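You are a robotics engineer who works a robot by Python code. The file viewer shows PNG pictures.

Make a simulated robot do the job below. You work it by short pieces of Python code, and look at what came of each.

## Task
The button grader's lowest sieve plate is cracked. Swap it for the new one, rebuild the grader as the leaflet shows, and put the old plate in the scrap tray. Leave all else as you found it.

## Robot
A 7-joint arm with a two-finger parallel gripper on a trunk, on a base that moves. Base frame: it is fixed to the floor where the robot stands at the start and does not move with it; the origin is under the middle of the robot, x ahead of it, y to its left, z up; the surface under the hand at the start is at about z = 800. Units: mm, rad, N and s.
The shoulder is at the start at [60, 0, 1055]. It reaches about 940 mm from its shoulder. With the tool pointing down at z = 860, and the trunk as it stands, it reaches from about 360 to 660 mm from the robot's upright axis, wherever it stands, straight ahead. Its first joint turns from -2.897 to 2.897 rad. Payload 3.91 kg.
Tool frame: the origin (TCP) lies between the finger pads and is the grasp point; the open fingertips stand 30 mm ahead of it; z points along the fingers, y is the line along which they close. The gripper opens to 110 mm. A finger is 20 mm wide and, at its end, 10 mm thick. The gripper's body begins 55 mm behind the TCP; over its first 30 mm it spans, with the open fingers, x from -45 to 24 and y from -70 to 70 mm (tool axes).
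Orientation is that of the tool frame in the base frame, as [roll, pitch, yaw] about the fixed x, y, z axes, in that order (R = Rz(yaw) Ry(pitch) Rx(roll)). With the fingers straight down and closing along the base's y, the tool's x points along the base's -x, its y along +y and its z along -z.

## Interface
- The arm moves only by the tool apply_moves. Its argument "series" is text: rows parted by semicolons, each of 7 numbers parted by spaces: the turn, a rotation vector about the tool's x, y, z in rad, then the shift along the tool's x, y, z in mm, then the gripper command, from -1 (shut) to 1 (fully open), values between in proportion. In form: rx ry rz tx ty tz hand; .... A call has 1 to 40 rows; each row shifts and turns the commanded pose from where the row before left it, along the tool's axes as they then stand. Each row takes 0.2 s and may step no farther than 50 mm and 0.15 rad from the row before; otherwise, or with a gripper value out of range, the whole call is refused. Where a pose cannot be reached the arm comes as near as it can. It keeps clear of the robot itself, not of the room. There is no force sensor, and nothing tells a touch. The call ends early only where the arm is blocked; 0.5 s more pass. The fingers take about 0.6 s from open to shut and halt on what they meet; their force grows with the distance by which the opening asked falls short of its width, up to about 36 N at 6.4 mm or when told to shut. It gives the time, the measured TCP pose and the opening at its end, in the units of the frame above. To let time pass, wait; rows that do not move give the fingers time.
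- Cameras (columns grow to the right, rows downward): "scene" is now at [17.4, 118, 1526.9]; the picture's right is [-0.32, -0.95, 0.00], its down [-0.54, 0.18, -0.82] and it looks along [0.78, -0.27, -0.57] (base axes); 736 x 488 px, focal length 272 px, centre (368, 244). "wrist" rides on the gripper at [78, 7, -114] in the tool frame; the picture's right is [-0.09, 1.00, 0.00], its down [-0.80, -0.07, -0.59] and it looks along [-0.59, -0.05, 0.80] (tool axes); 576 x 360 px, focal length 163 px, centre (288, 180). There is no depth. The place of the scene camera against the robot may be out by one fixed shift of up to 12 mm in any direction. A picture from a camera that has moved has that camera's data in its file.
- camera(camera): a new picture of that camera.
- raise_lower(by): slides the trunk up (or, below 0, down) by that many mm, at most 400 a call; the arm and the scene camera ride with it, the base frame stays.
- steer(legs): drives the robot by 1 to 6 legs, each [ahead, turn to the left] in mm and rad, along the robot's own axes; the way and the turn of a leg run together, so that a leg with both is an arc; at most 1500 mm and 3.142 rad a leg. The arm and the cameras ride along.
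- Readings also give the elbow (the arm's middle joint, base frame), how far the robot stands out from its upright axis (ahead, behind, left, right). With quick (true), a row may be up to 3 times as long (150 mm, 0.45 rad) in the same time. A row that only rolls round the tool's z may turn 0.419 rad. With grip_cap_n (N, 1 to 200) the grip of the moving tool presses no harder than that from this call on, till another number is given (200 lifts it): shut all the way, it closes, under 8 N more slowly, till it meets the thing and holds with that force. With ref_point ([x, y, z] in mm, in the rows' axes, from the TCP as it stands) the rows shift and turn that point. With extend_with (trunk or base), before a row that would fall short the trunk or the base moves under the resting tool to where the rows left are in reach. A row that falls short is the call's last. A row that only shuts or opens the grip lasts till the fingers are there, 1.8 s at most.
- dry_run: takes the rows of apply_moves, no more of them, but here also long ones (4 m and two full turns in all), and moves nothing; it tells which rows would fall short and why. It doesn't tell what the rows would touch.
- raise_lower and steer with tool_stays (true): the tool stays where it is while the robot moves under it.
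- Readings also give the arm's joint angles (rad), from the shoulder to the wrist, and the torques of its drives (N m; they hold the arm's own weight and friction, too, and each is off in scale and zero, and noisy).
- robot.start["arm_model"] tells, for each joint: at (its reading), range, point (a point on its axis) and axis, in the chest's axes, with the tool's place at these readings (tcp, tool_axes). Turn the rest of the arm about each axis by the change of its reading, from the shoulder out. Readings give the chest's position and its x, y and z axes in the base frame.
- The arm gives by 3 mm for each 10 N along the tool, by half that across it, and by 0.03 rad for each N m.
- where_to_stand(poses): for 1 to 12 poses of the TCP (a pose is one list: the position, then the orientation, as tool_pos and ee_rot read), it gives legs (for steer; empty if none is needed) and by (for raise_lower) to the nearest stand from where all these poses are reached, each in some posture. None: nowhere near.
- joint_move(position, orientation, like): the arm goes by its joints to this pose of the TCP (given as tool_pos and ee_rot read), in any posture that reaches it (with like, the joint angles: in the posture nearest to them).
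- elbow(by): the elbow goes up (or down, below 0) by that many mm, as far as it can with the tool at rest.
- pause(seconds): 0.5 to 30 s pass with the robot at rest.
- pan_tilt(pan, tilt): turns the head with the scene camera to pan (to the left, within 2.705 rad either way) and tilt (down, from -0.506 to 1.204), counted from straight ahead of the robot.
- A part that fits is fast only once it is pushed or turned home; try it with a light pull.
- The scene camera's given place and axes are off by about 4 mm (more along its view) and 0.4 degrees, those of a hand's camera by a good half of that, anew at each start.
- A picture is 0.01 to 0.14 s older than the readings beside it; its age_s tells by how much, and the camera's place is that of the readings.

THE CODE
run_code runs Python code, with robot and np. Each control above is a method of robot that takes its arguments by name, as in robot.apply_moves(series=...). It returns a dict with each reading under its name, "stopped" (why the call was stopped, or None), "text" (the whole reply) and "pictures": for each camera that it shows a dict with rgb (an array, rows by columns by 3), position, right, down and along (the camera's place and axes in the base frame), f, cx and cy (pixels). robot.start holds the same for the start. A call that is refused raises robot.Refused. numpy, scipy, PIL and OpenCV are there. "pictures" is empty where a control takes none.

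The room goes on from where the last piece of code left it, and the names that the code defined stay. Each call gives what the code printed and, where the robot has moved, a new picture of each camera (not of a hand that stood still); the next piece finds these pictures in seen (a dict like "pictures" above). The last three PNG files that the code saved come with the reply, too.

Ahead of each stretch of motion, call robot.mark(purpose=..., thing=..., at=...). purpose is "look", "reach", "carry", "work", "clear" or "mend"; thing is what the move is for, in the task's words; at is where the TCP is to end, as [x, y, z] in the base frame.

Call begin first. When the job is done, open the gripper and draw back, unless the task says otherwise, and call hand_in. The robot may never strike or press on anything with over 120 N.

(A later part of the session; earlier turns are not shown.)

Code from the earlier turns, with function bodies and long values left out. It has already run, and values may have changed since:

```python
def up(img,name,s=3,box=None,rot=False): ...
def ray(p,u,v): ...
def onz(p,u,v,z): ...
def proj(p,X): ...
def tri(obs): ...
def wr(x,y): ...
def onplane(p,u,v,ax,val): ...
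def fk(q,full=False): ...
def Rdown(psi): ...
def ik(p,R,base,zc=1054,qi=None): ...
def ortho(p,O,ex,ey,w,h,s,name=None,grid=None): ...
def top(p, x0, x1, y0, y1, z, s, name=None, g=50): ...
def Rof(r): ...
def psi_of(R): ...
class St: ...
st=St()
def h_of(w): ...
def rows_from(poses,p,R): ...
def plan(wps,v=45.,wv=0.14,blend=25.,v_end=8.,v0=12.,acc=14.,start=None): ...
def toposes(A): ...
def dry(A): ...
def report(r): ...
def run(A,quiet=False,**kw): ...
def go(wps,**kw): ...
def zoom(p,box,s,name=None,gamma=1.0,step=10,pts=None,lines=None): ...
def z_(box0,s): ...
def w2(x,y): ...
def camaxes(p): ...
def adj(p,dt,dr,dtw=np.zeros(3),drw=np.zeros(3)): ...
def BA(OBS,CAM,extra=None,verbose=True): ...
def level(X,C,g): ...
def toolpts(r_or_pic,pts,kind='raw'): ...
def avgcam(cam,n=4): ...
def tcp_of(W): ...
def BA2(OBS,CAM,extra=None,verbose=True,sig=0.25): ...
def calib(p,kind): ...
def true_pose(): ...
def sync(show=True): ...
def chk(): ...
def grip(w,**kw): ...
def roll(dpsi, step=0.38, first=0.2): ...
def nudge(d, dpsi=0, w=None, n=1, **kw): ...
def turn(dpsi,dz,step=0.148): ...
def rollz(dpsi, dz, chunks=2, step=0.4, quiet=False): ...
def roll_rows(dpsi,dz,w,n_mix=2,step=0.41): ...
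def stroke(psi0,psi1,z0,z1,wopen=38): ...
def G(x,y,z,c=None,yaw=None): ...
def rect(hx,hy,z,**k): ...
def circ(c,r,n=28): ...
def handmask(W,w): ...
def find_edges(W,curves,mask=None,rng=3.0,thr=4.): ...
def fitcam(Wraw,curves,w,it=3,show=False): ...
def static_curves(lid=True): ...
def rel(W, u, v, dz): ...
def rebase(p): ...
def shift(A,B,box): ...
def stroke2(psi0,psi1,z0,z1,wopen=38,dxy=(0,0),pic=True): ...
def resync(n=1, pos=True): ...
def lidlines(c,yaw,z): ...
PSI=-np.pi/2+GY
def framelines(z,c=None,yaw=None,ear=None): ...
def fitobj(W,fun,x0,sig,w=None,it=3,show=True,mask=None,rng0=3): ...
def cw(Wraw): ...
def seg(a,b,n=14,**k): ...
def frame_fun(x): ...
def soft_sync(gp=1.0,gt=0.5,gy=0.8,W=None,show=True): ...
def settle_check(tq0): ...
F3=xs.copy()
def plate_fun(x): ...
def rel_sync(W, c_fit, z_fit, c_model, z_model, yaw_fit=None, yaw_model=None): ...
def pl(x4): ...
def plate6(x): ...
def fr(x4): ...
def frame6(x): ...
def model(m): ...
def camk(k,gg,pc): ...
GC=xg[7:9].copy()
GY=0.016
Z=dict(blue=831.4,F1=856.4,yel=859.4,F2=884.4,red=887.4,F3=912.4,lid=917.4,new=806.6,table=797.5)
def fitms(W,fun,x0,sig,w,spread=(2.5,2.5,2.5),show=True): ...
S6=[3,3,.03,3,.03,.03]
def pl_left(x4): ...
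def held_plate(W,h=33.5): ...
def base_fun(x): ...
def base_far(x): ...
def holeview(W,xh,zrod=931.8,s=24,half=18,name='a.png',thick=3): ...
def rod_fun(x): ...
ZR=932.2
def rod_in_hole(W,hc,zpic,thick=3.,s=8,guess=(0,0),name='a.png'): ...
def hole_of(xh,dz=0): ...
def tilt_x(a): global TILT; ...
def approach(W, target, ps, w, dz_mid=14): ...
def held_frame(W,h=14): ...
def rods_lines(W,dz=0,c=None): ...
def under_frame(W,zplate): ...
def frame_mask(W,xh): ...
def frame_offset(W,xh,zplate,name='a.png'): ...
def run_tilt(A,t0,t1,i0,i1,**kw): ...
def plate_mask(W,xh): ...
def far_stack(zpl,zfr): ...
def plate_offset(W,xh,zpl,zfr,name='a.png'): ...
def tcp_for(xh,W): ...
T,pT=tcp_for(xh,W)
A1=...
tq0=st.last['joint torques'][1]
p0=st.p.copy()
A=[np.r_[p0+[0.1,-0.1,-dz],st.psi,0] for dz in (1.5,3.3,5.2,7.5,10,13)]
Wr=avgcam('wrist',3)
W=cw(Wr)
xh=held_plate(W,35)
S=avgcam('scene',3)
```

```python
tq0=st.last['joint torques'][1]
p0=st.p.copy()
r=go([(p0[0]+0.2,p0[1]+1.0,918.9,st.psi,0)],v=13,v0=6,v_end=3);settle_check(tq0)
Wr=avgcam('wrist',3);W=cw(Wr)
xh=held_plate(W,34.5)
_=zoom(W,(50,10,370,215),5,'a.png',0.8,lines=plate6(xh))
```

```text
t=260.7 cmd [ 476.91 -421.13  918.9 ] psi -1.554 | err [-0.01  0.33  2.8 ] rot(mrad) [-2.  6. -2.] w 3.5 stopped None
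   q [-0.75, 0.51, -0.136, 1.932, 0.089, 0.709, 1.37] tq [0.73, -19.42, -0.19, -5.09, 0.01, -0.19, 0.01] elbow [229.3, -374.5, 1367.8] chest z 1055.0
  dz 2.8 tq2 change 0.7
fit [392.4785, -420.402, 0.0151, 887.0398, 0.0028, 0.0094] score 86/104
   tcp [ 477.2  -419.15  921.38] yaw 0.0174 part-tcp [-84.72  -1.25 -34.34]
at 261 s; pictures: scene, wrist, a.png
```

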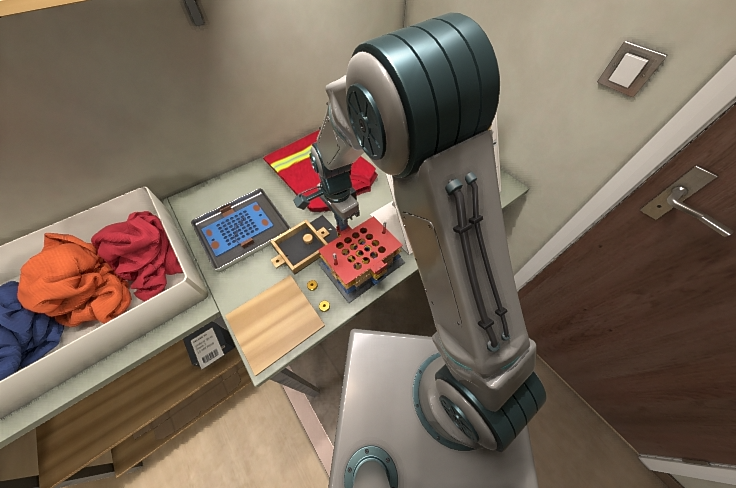

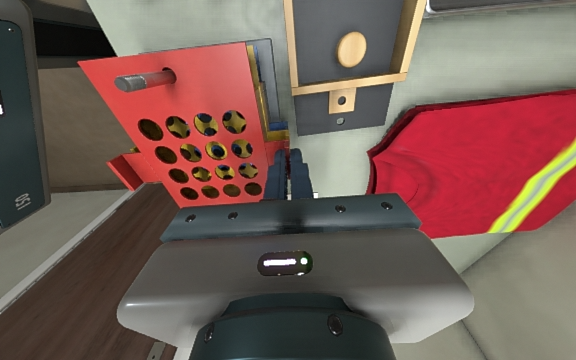

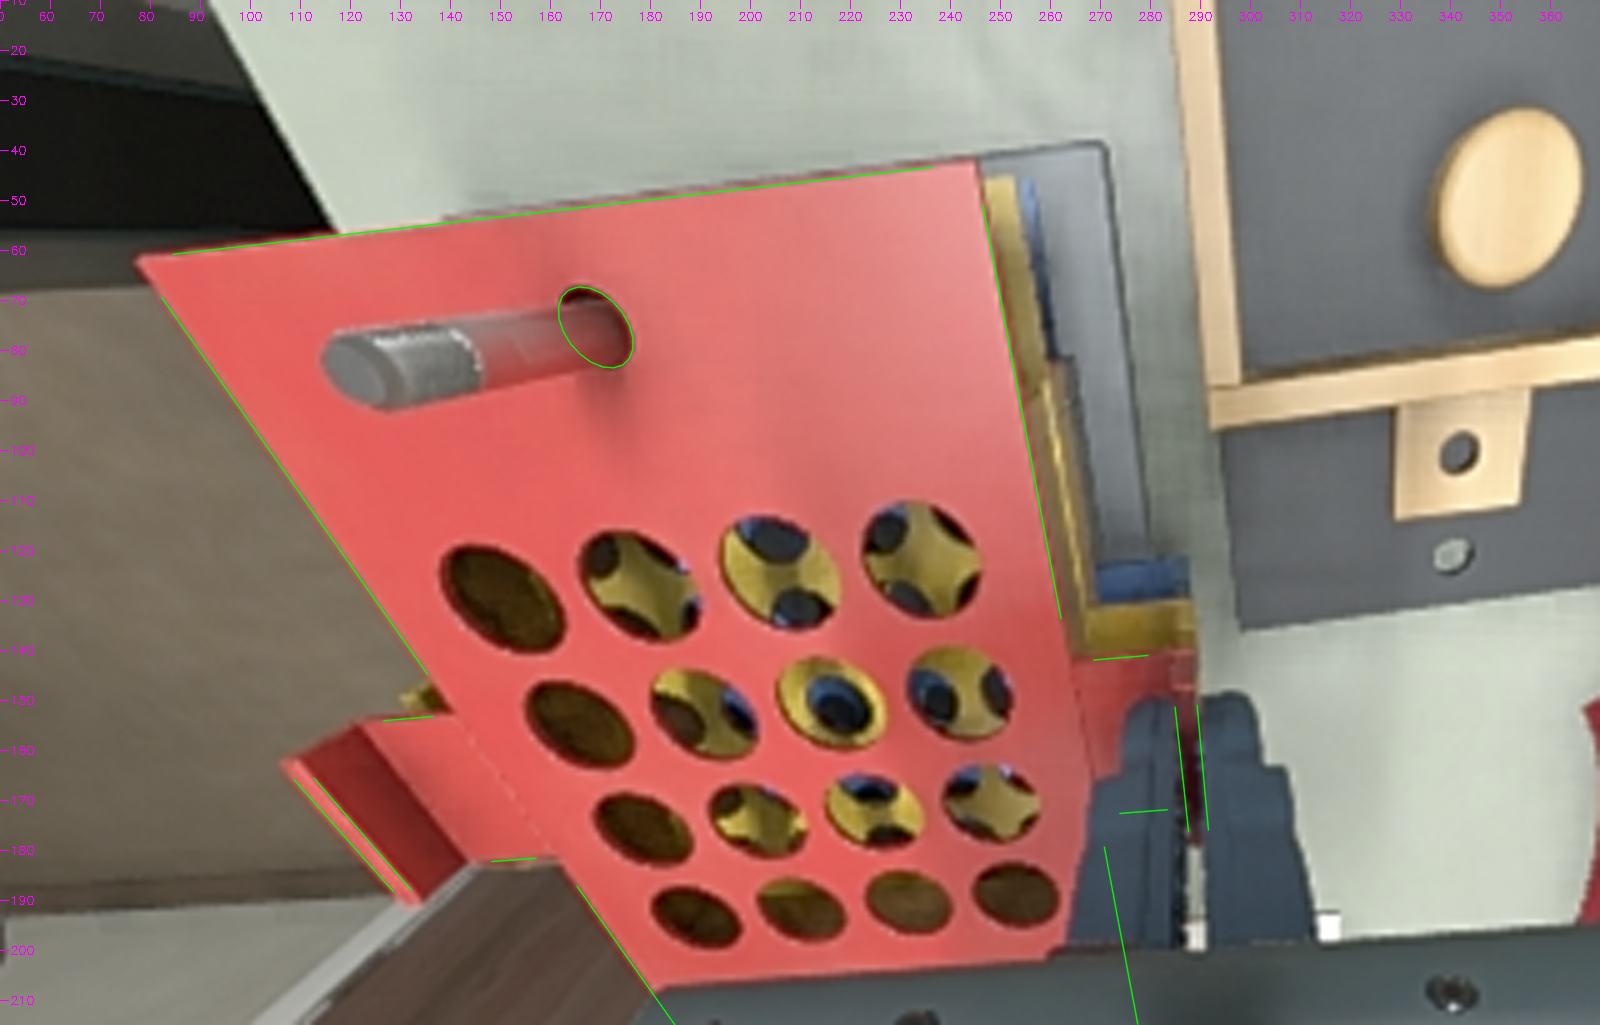

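```python
robot.mark(purpose='clear',thing='red plate',at=[477,-421,945])
grip(17)
Wr=avgcam('wrist',2);W=cw(Wr);xf=fitms(W,plate6,[*GC,GY,Z['red'],0,0],S6,17);print(W['tcp'],st.last['tool_pos'])
st.p[2]+=2.0
p0=st.p.copy()
FWp=G(-58,0,0,c=F3[:2],yaw=F3[2]);ps=-np.pi/2+F3[2];print(FWp,ps)
A1=plan([(p0[0],p0[1],947,st.psi,17,22),(FWp[0]+2,FWp[1]-30,947,ps,17),(FWp[0]+0.5,FWp[1],915,ps,17,30),(FWp[0],FWp[1],868,ps,17,25)],v=40,blend=[10,18,12],v_end=6)
print(A1[:,:3].round(0))
robot.mark(purpose='reach',thing='third frame',at=[FWp[0],FWp[1],841])
r=run_tilt(A1,-0.008,-0.003,2,len(A1)-2)
Wr=avgcam('wrist',4);W=cw(Wr)
xy=fitms(W,frame6,[*F3[:3],827,0,0],S6,17);print(W['tcp'],psi_of(W['R'])+np.pi/2)
_=zoom(W,(130,10,500,230),5,'a.png',0.8,lines=frame6(xy))
```

```text
grip -> 17.1 t 261.2 None
fit [392.2793, -420.4904, 0.0132, 887.2526, 0.0032, 0.0056] score 92/118
[ 477.18 -419.55  921.1 ] [476.9, -421.2, 921.4]
[ 486.07 -313.16    0.  ] -1.52358773009833
[[ 477. -421.  937.]
 [ 479. -403.  947.]
 [ 484. -369.  947.]
 [ 488. -338.  940.]
 [ 487. -319.  921.]
 [ 486. -313.  899.]
 [ 486. -313.  879.]
 [ 486. -313.  868.]]
t=263.2 cmd [ 486.07 -313.16  868.  ] psi -1.524 | err [ 2.23 -0.34 -1.8 ] rot(mrad) [ 0. -2. -2.] w 17.3 stopped None
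   q [-0.941, 0.632, -0.094, 1.918, 0.094, 0.595, 1.566] tq [0.12, -22.91, 0.02, -4.54, 0.03, 0.06, 0.05] elbow [257.5, -327.8, 1337.7] chest z 1054.9
fit [543.0364, -310.2902, 0.0484, 826.3577, -0.0033, -0.0001] score 153/204
[ 486.68 -312.69  865.68] 0.046412332394683675
at 263 s; pictures: scene, wrist, a.png
```

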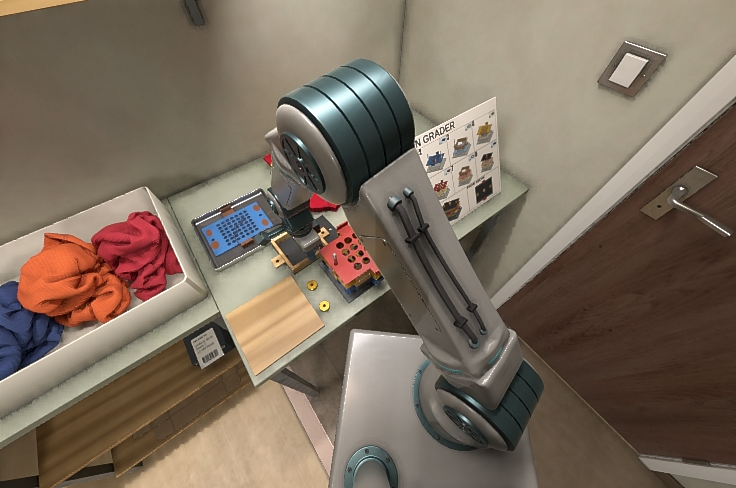

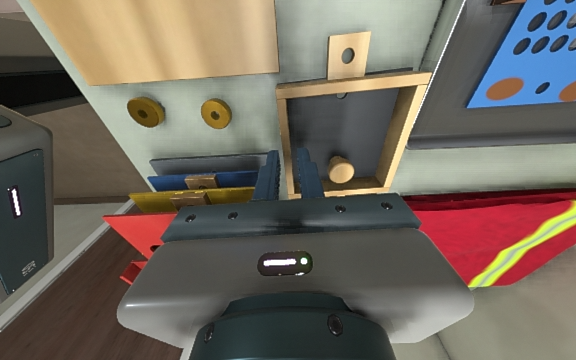

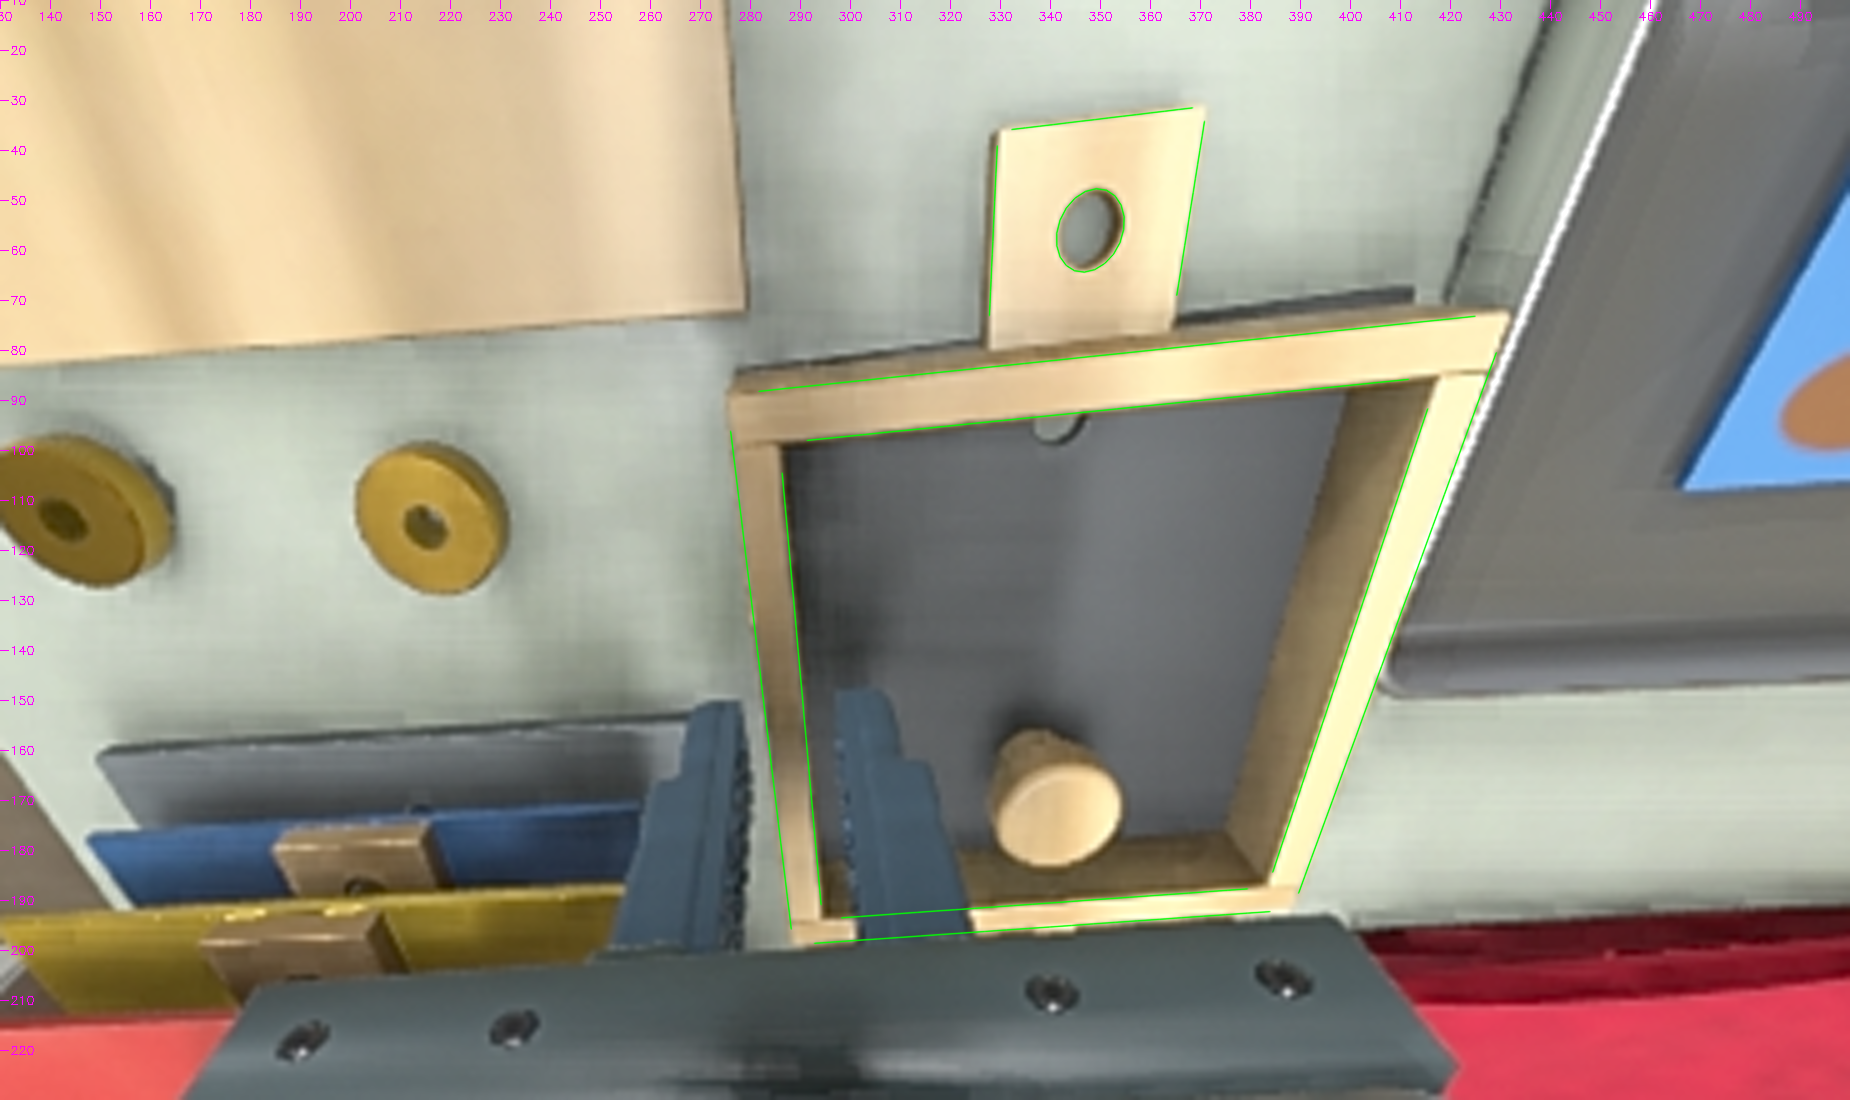

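```python
t=G(-58+1.0,-1.0,xy[3]+14.3,c=xy[:2],yaw=xy[2])
ps=st.psi+(xy[2]-(psi_of(W['R'])+np.pi/2))
approach(W,t,ps,17)
Wr=avgcam('wrist',3);W=cw(Wr)
x2=fitms(W,frame6,xy,S6,17);print('tcp',W['tcp'],'part-tcp',np.r_[x2[:2],x2[3]]-W['tcp'],'yaw',psi_of(W['R'])+np.pi/2)
off=G(-58,0,0,c=x2[:2],yaw=x2[2])[:2]-W['tcp'][:2];print('wall - tcp',off);xh=x2
if abs(off[0])<2.2 and abs(off[1])<4 and 10<W['tcp'][2]-x2[3]<17:
    grip(0)
    Wr=avgcam('wrist',3);W=cw(Wr);xh=held_frame(W,14)
_=zoom(W,(230,10,500,215),6,'a.png',0.8,lines=frame6(xh))
```

```text
approach by [ -0.53  -1.36 -25.02]
t=264.2 cmd [ 485.54 -314.51  842.98] psi -1.522 | err [ 0.26  0.01 -1.48] rot(mrad) [ 2. -1. -4.] w 17.3 stopped None
   q [-0.934, 0.679, -0.087, 1.925, 0.101, 0.541, 1.557] tq [-0.52, -22.47, -0.03, -4.51, -0.08, 0.08, 0.09] elbow [271.0, -321.5, 1329.0] chest z 1054.9
fit [543.3166, -309.5519, 0.0485, 826.1858, 0.0009, -0.0086] score 136/181
tcp [ 485.15 -312.96  841.48] part-tcp [ 58.17   3.41 -15.3 ] yaw 0.04546939719786658
wall - tcp [0.24 0.59]
grip -> 7.1 t 264.8 None
fit [543.3101, -309.6003, 0.0485, 825.9743, 0.0024, -0.0142] score 126/160
   tcp [ 485.29 -312.86  841.59] yaw 0.0457 part-tcp [ 58.02   3.26 -15.61]
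at 265 s; pictures: scene, wrist, a.png
```

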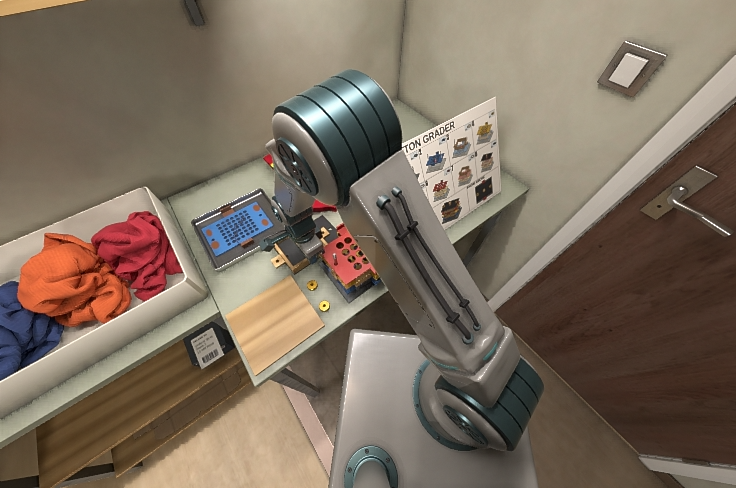

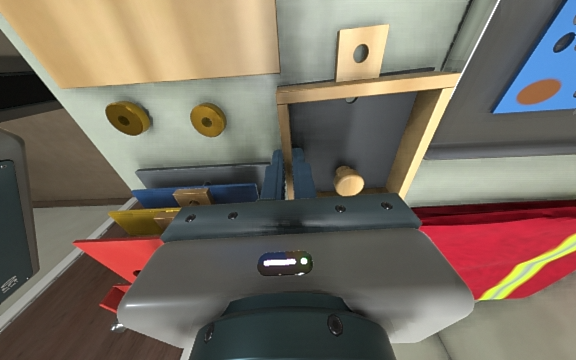

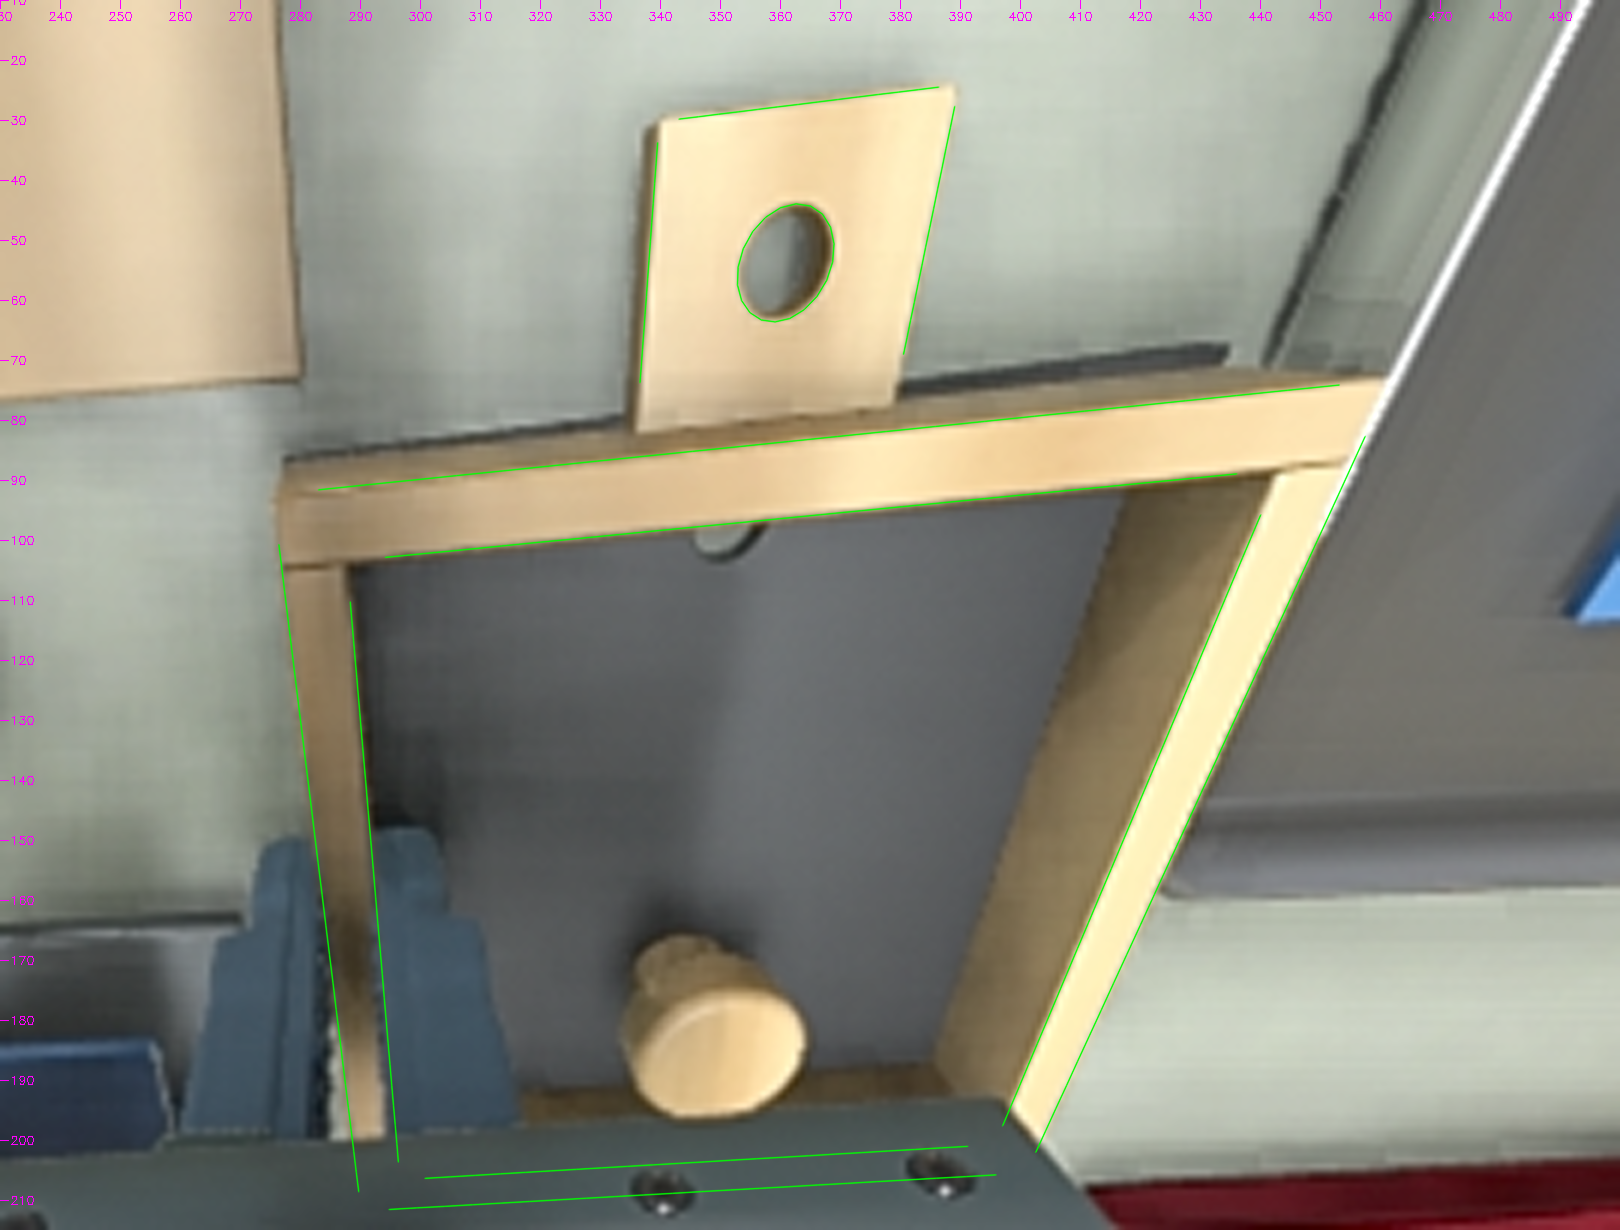

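```python
T,pT=tcp_for(xh,W);print(T,pT,PSI)
T=T+[-0.3,2.7]
p0=st.p.copy()
robot.mark(purpose='carry',thing='third frame, onto the rods',at=[T[0],T[1]-2.7,928])
A1=plan([(p0[0],p0[1],885,st.psi,0,22),(p0[0],p0[1],940,st.psi,0,34),(p0[0]-10,p0[1]-8,998,st.psi,0,38),(T[0]+14,T[1]+11,999,PSI-0.002,0,38),(T[0],T[1],980.5,PSI-0.002,0,15)],v=38,v0=6,blend=[10,15,32,12],v_end=5)
print(A1[:,:3].round(0))
r=run_tilt(A1,-0.003,-0.003,2,7)
Wr=avgcam('wrist',4);W=cw(Wr);xh=held_frame(W,15.5)
d,dy,gap=frame_offset(W,xh,Z['red']);print(d,dy,gap)
```

```text
[ 334.23 -423.86] -1.5576291375403302 -1.5547963267948965
[[ 486. -315.  855.]
 [ 486. -315.  875.]
 [ 486. -315.  902.]
 [ 485. -315.  934.]
 [ 481. -318.  968.]
 [ 464. -331.  996.]
 [ 435. -351.  998.]
 [ 405. -371.  999.]
 [ 376. -391.  999.]
 [ 351. -408.  998.]
 [ 340. -417.  988.]
 [ 334. -421.  980.]]
t=267.7 cmd [ 333.93 -421.16  980.5 ] psi -1.557 | err [0.37 1.06 2.1 ] rot(mrad) [-0.  1.  3.] w 7.1 stopped None
   q [-0.794, 0.096, -0.211, 2.344, 0.024, 0.703, 1.374] tq [-0.16, -11.86, 0.17, -5.48, -0.16, 0.22, 0.09] elbow [81.3, -371.7, 1427.1] chest z 1054.9
fit [391.7434, -417.9096, 0.0174, 965.3422, 0.004, -0.0157] score 121/159
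   tcp [ 333.69 -419.3   981.38] yaw 0.0151 part-tcp [ 58.05   1.39 -16.04]
fit [393.3659, -421.0081, 0.0156, -0.5865, 0.4379, 0.1012, -0.0032] n 84 med 0.11
rod-hole L [ 1.59 -3.18] R [ 1.32 -3.19] gap 8.7
[ 1.45 -3.19] -0.0017504766909638703 8.728639434835827
at 268 s; pictures: scene, wrist, a.png
```

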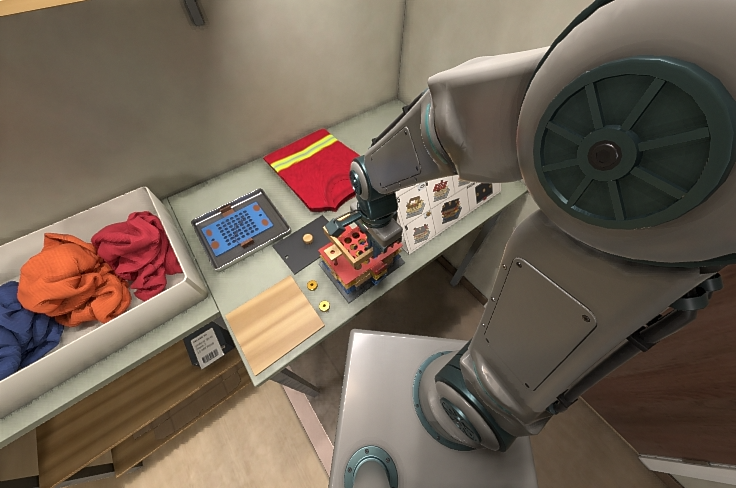

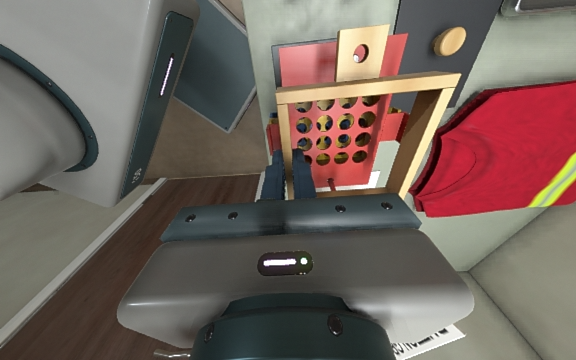

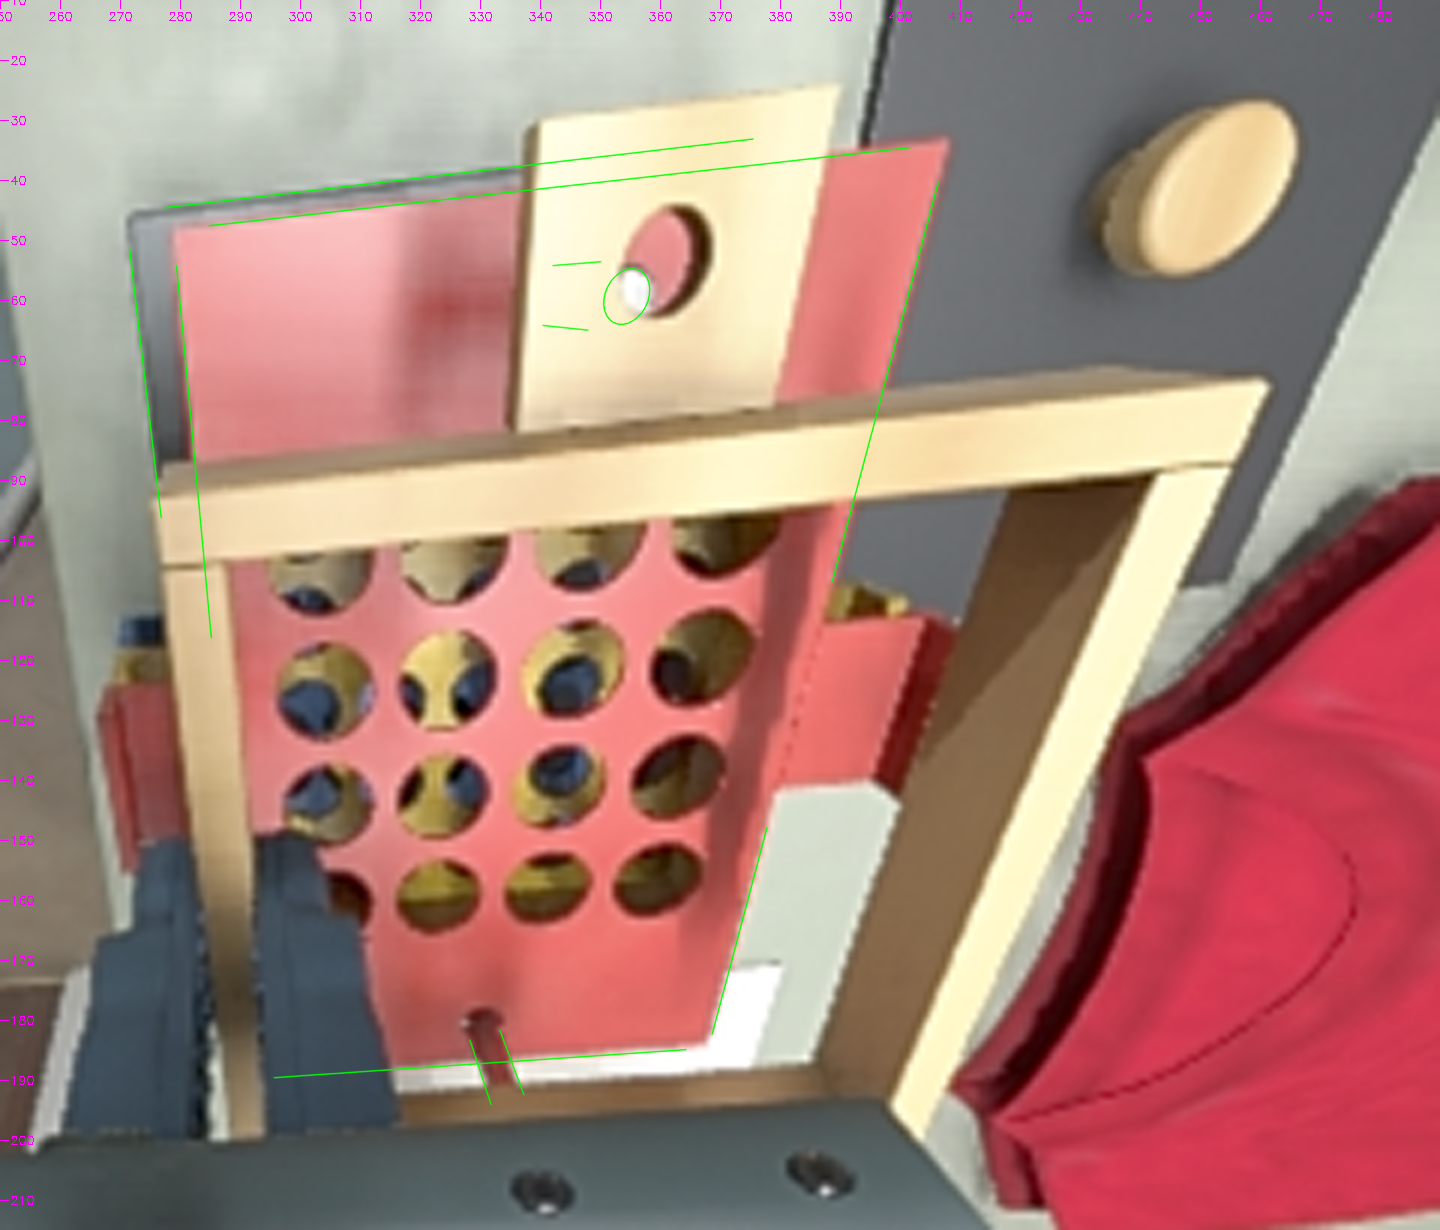

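```python
r=nudge([0.6,-3.1,-5.5],dpsi=-0.001,n=2)
Wr=avgcam('wrist',4);W=cw(Wr)
xh=held_frame(W,16)
d,dy,gap=frame_offset(W,xh,Z['red']);print(d,dy,gap)
```

```text
t=268.6 cmd [ 334.53 -424.26  975.  ] psi -1.558 | err [-2.03 -0.44  0.  ] rot(mrad) [-1. -2.  1.] w 7.1 stopped None
   q [-0.785, 0.113, -0.213, 2.347, 0.031, 0.684, 1.36] tq [-0.24, -11.97, 0.14, -5.02, -0.16, 0.15, 0.08] elbow [85.9, -375.4, 1429.6] chest z 1054.9
fit [391.2764, -423.4398, 0.0168, 958.9374, 0.0014, -0.0143] score 126/160
   tcp [ 333.23 -424.82  974.72] yaw 0.0151 part-tcp [ 58.04   1.38 -15.79]
fit [392.0544, -423.6135, 0.0161, -1.1945, 0.2383, 0.685, -0.0042] n 75 med 0.09
rod-hole L [ 0.69 -0.2 ] R [ 0.59 -0.21] gap 2.9
[ 0.64 -0.2 ] -0.0006572161330230704 2.9318891265211278
at 269 s; pictures: scene, wrist, a.png
```

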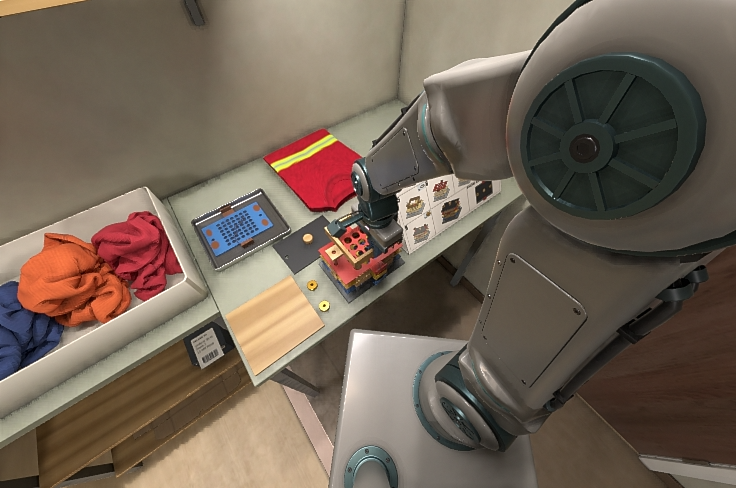

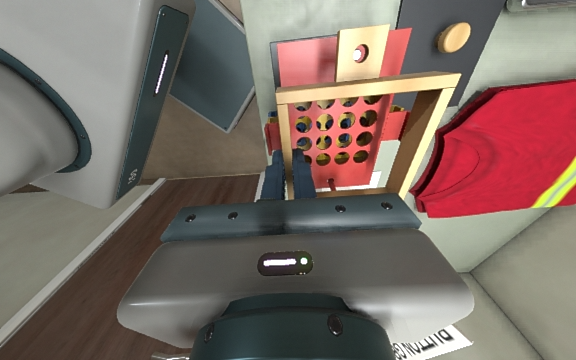

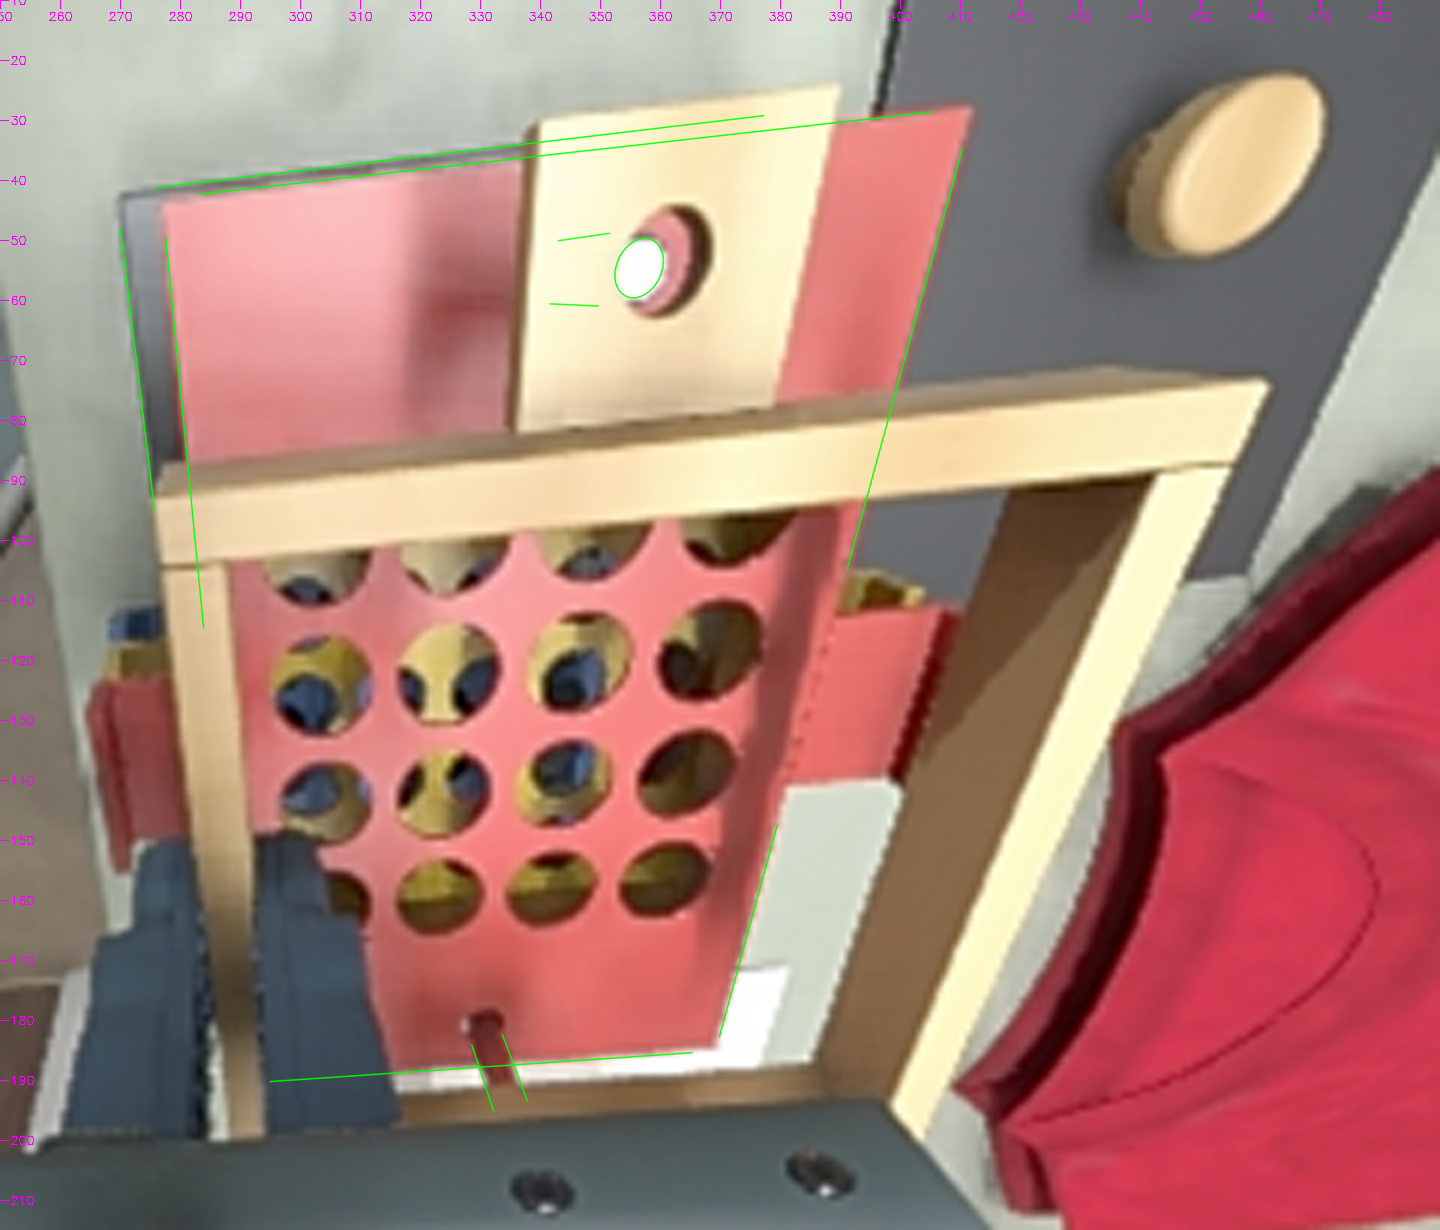

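```python
tq0=st.last['joint torques'][1]
p0=st.p.copy()
A=[np.r_[p0+[0.4,-0.1,-dz],st.psi,0] for dz in (1.5,3.3,5.3,8,11,14.5)]
r=run(A);settle_check(tq0)
Wr=avgcam('wrist',3);W=cw(Wr)
xh=held_frame(W,15.8)
_=zoom(W,(250,10,490,215),5,'a.png',0.8)
```

```text
t=270.1 cmd [ 334.93 -424.36  960.5 ] psi -1.558 | err [-1.33 -0.44  1.6 ] rot(mrad) [-1.  1.  3.] w 7.1 stopped None
   q [-0.778, 0.145, -0.211, 2.363, 0.045, 0.637, 1.342] tq [-0.05, -12.11, 0.2, -4.94, -0.11, 0.0, 0.09] elbow [98.9, -371.7, 1425.1] chest z 1054.9
  dz 1.6 tq2 change -0.1
fit [391.1978, -423.2684, 0.0159, 946.0688, 0.0024, -0.0136] score 122/160
   tcp [ 333.11 -424.64  961.77] yaw 0.0147 part-tcp [ 58.09   1.37 -15.7 ]
at 270 s; pictures: scene, wrist, a.png
```

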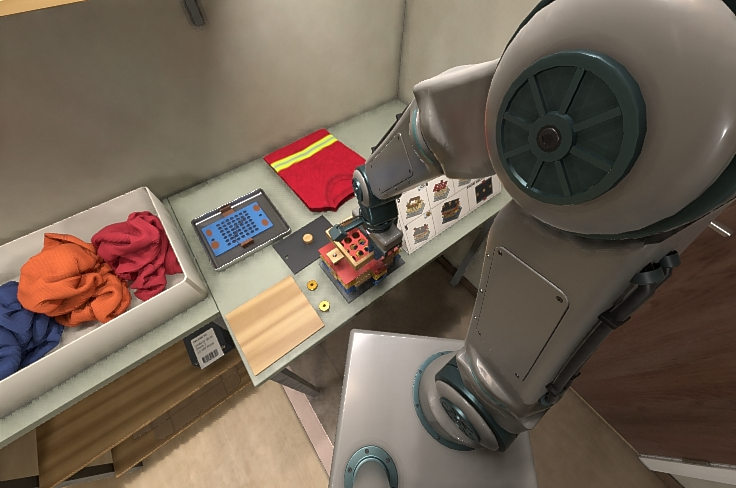

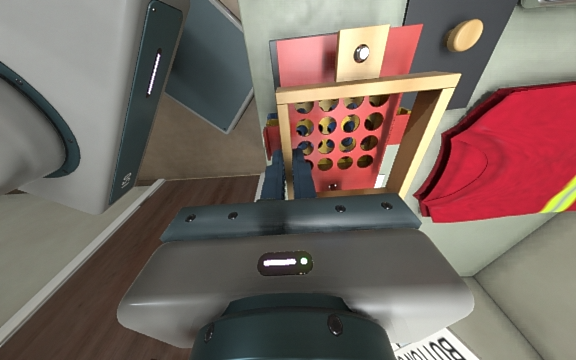

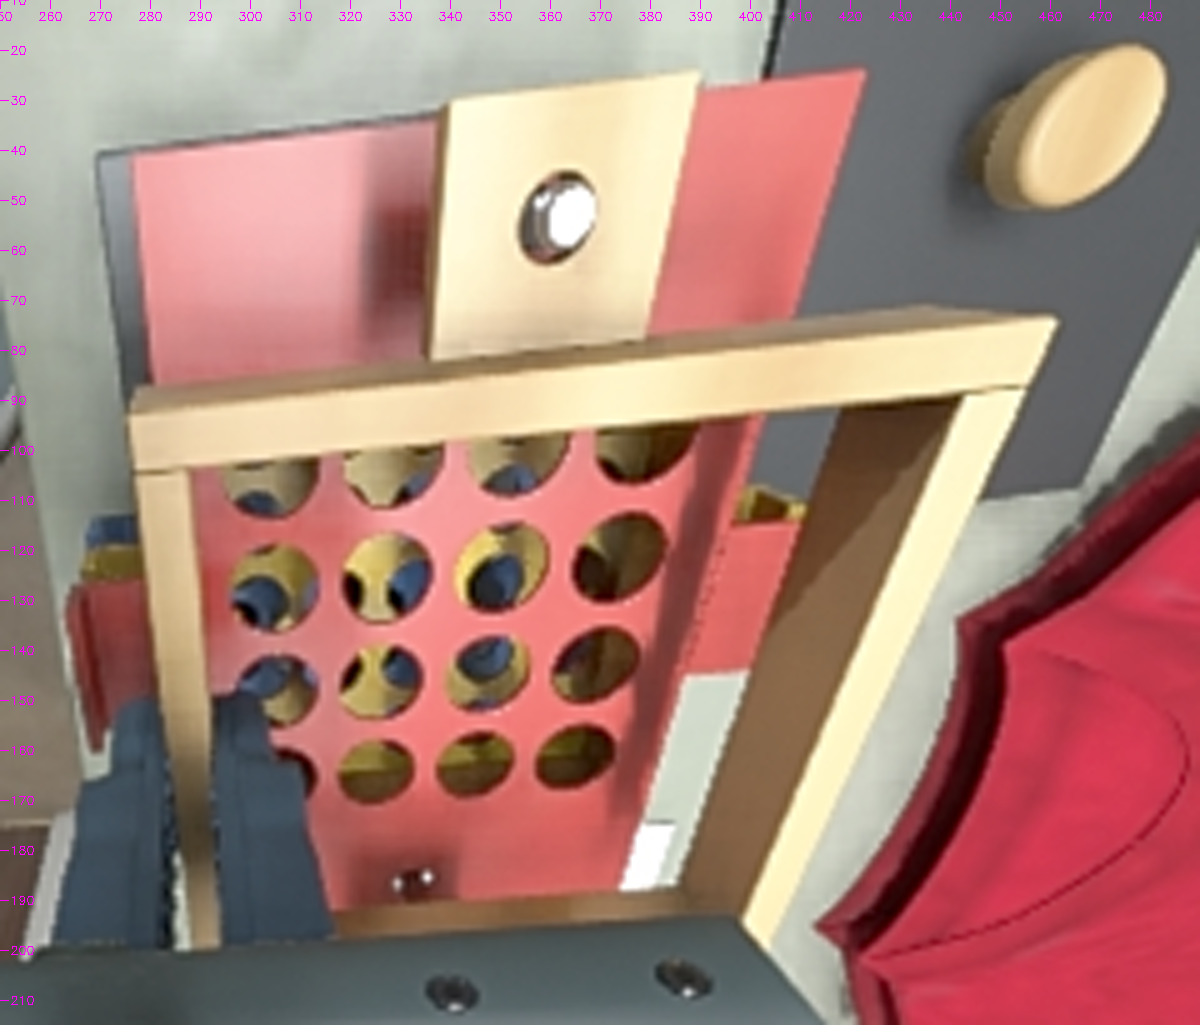

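```python
tq0=st.last['joint torques'][1]
p0=st.p.copy()
r=go([(p0[0]+0.5,p0[1]+0.2,926.5,st.psi,0)],v=13,v0=6,v_end=3);settle_check(tq0)
Wr=avgcam('wrist',3);W=cw(Wr)
xh=held_frame(W,15.4)
d,dy,gap=frame_offset(W,xh,Z['red']);print(d,dy,'underside above plate',gap+ZR-Z['red'])
```

```text
t=271.4 cmd [ 335.43 -424.16  926.5 ] psi -1.558 | err [-0.03  0.46  0.6 ] rot(mrad) [1. 1. 1.] w 7.1 stopped None
   q [-0.763, 0.234, -0.194, 2.389, 0.082, 0.524, 1.311] tq [-0.33, -12.72, -0.16, -4.59, 0.06, 0.08, 0.09] elbow [130.6, -374.9, 1415.0] chest z 1054.9
  dz 0.6 tq2 change -0.6
fit [391.3385, -423.0593, 0.0149, 909.7929, 0.0016, -0.0115] score 117/155
   tcp [ 333.33 -424.37  925.41] yaw 0.0141 part-tcp [ 58.01   1.31 -15.62]
fit [391.2643, -424.0805, 0.019, -2.1931, 0.8061, 1.3595, -0.002] n 41 med 0.06
rod-hole L [-0.47 -1.06] R [ 0.17 -1.05] gap -45.2
[-0.15 -1.06] 0.004063100341383448 underside above plate -0.414087802820859
at 271 s; pictures: scene, wrist, a.png
```

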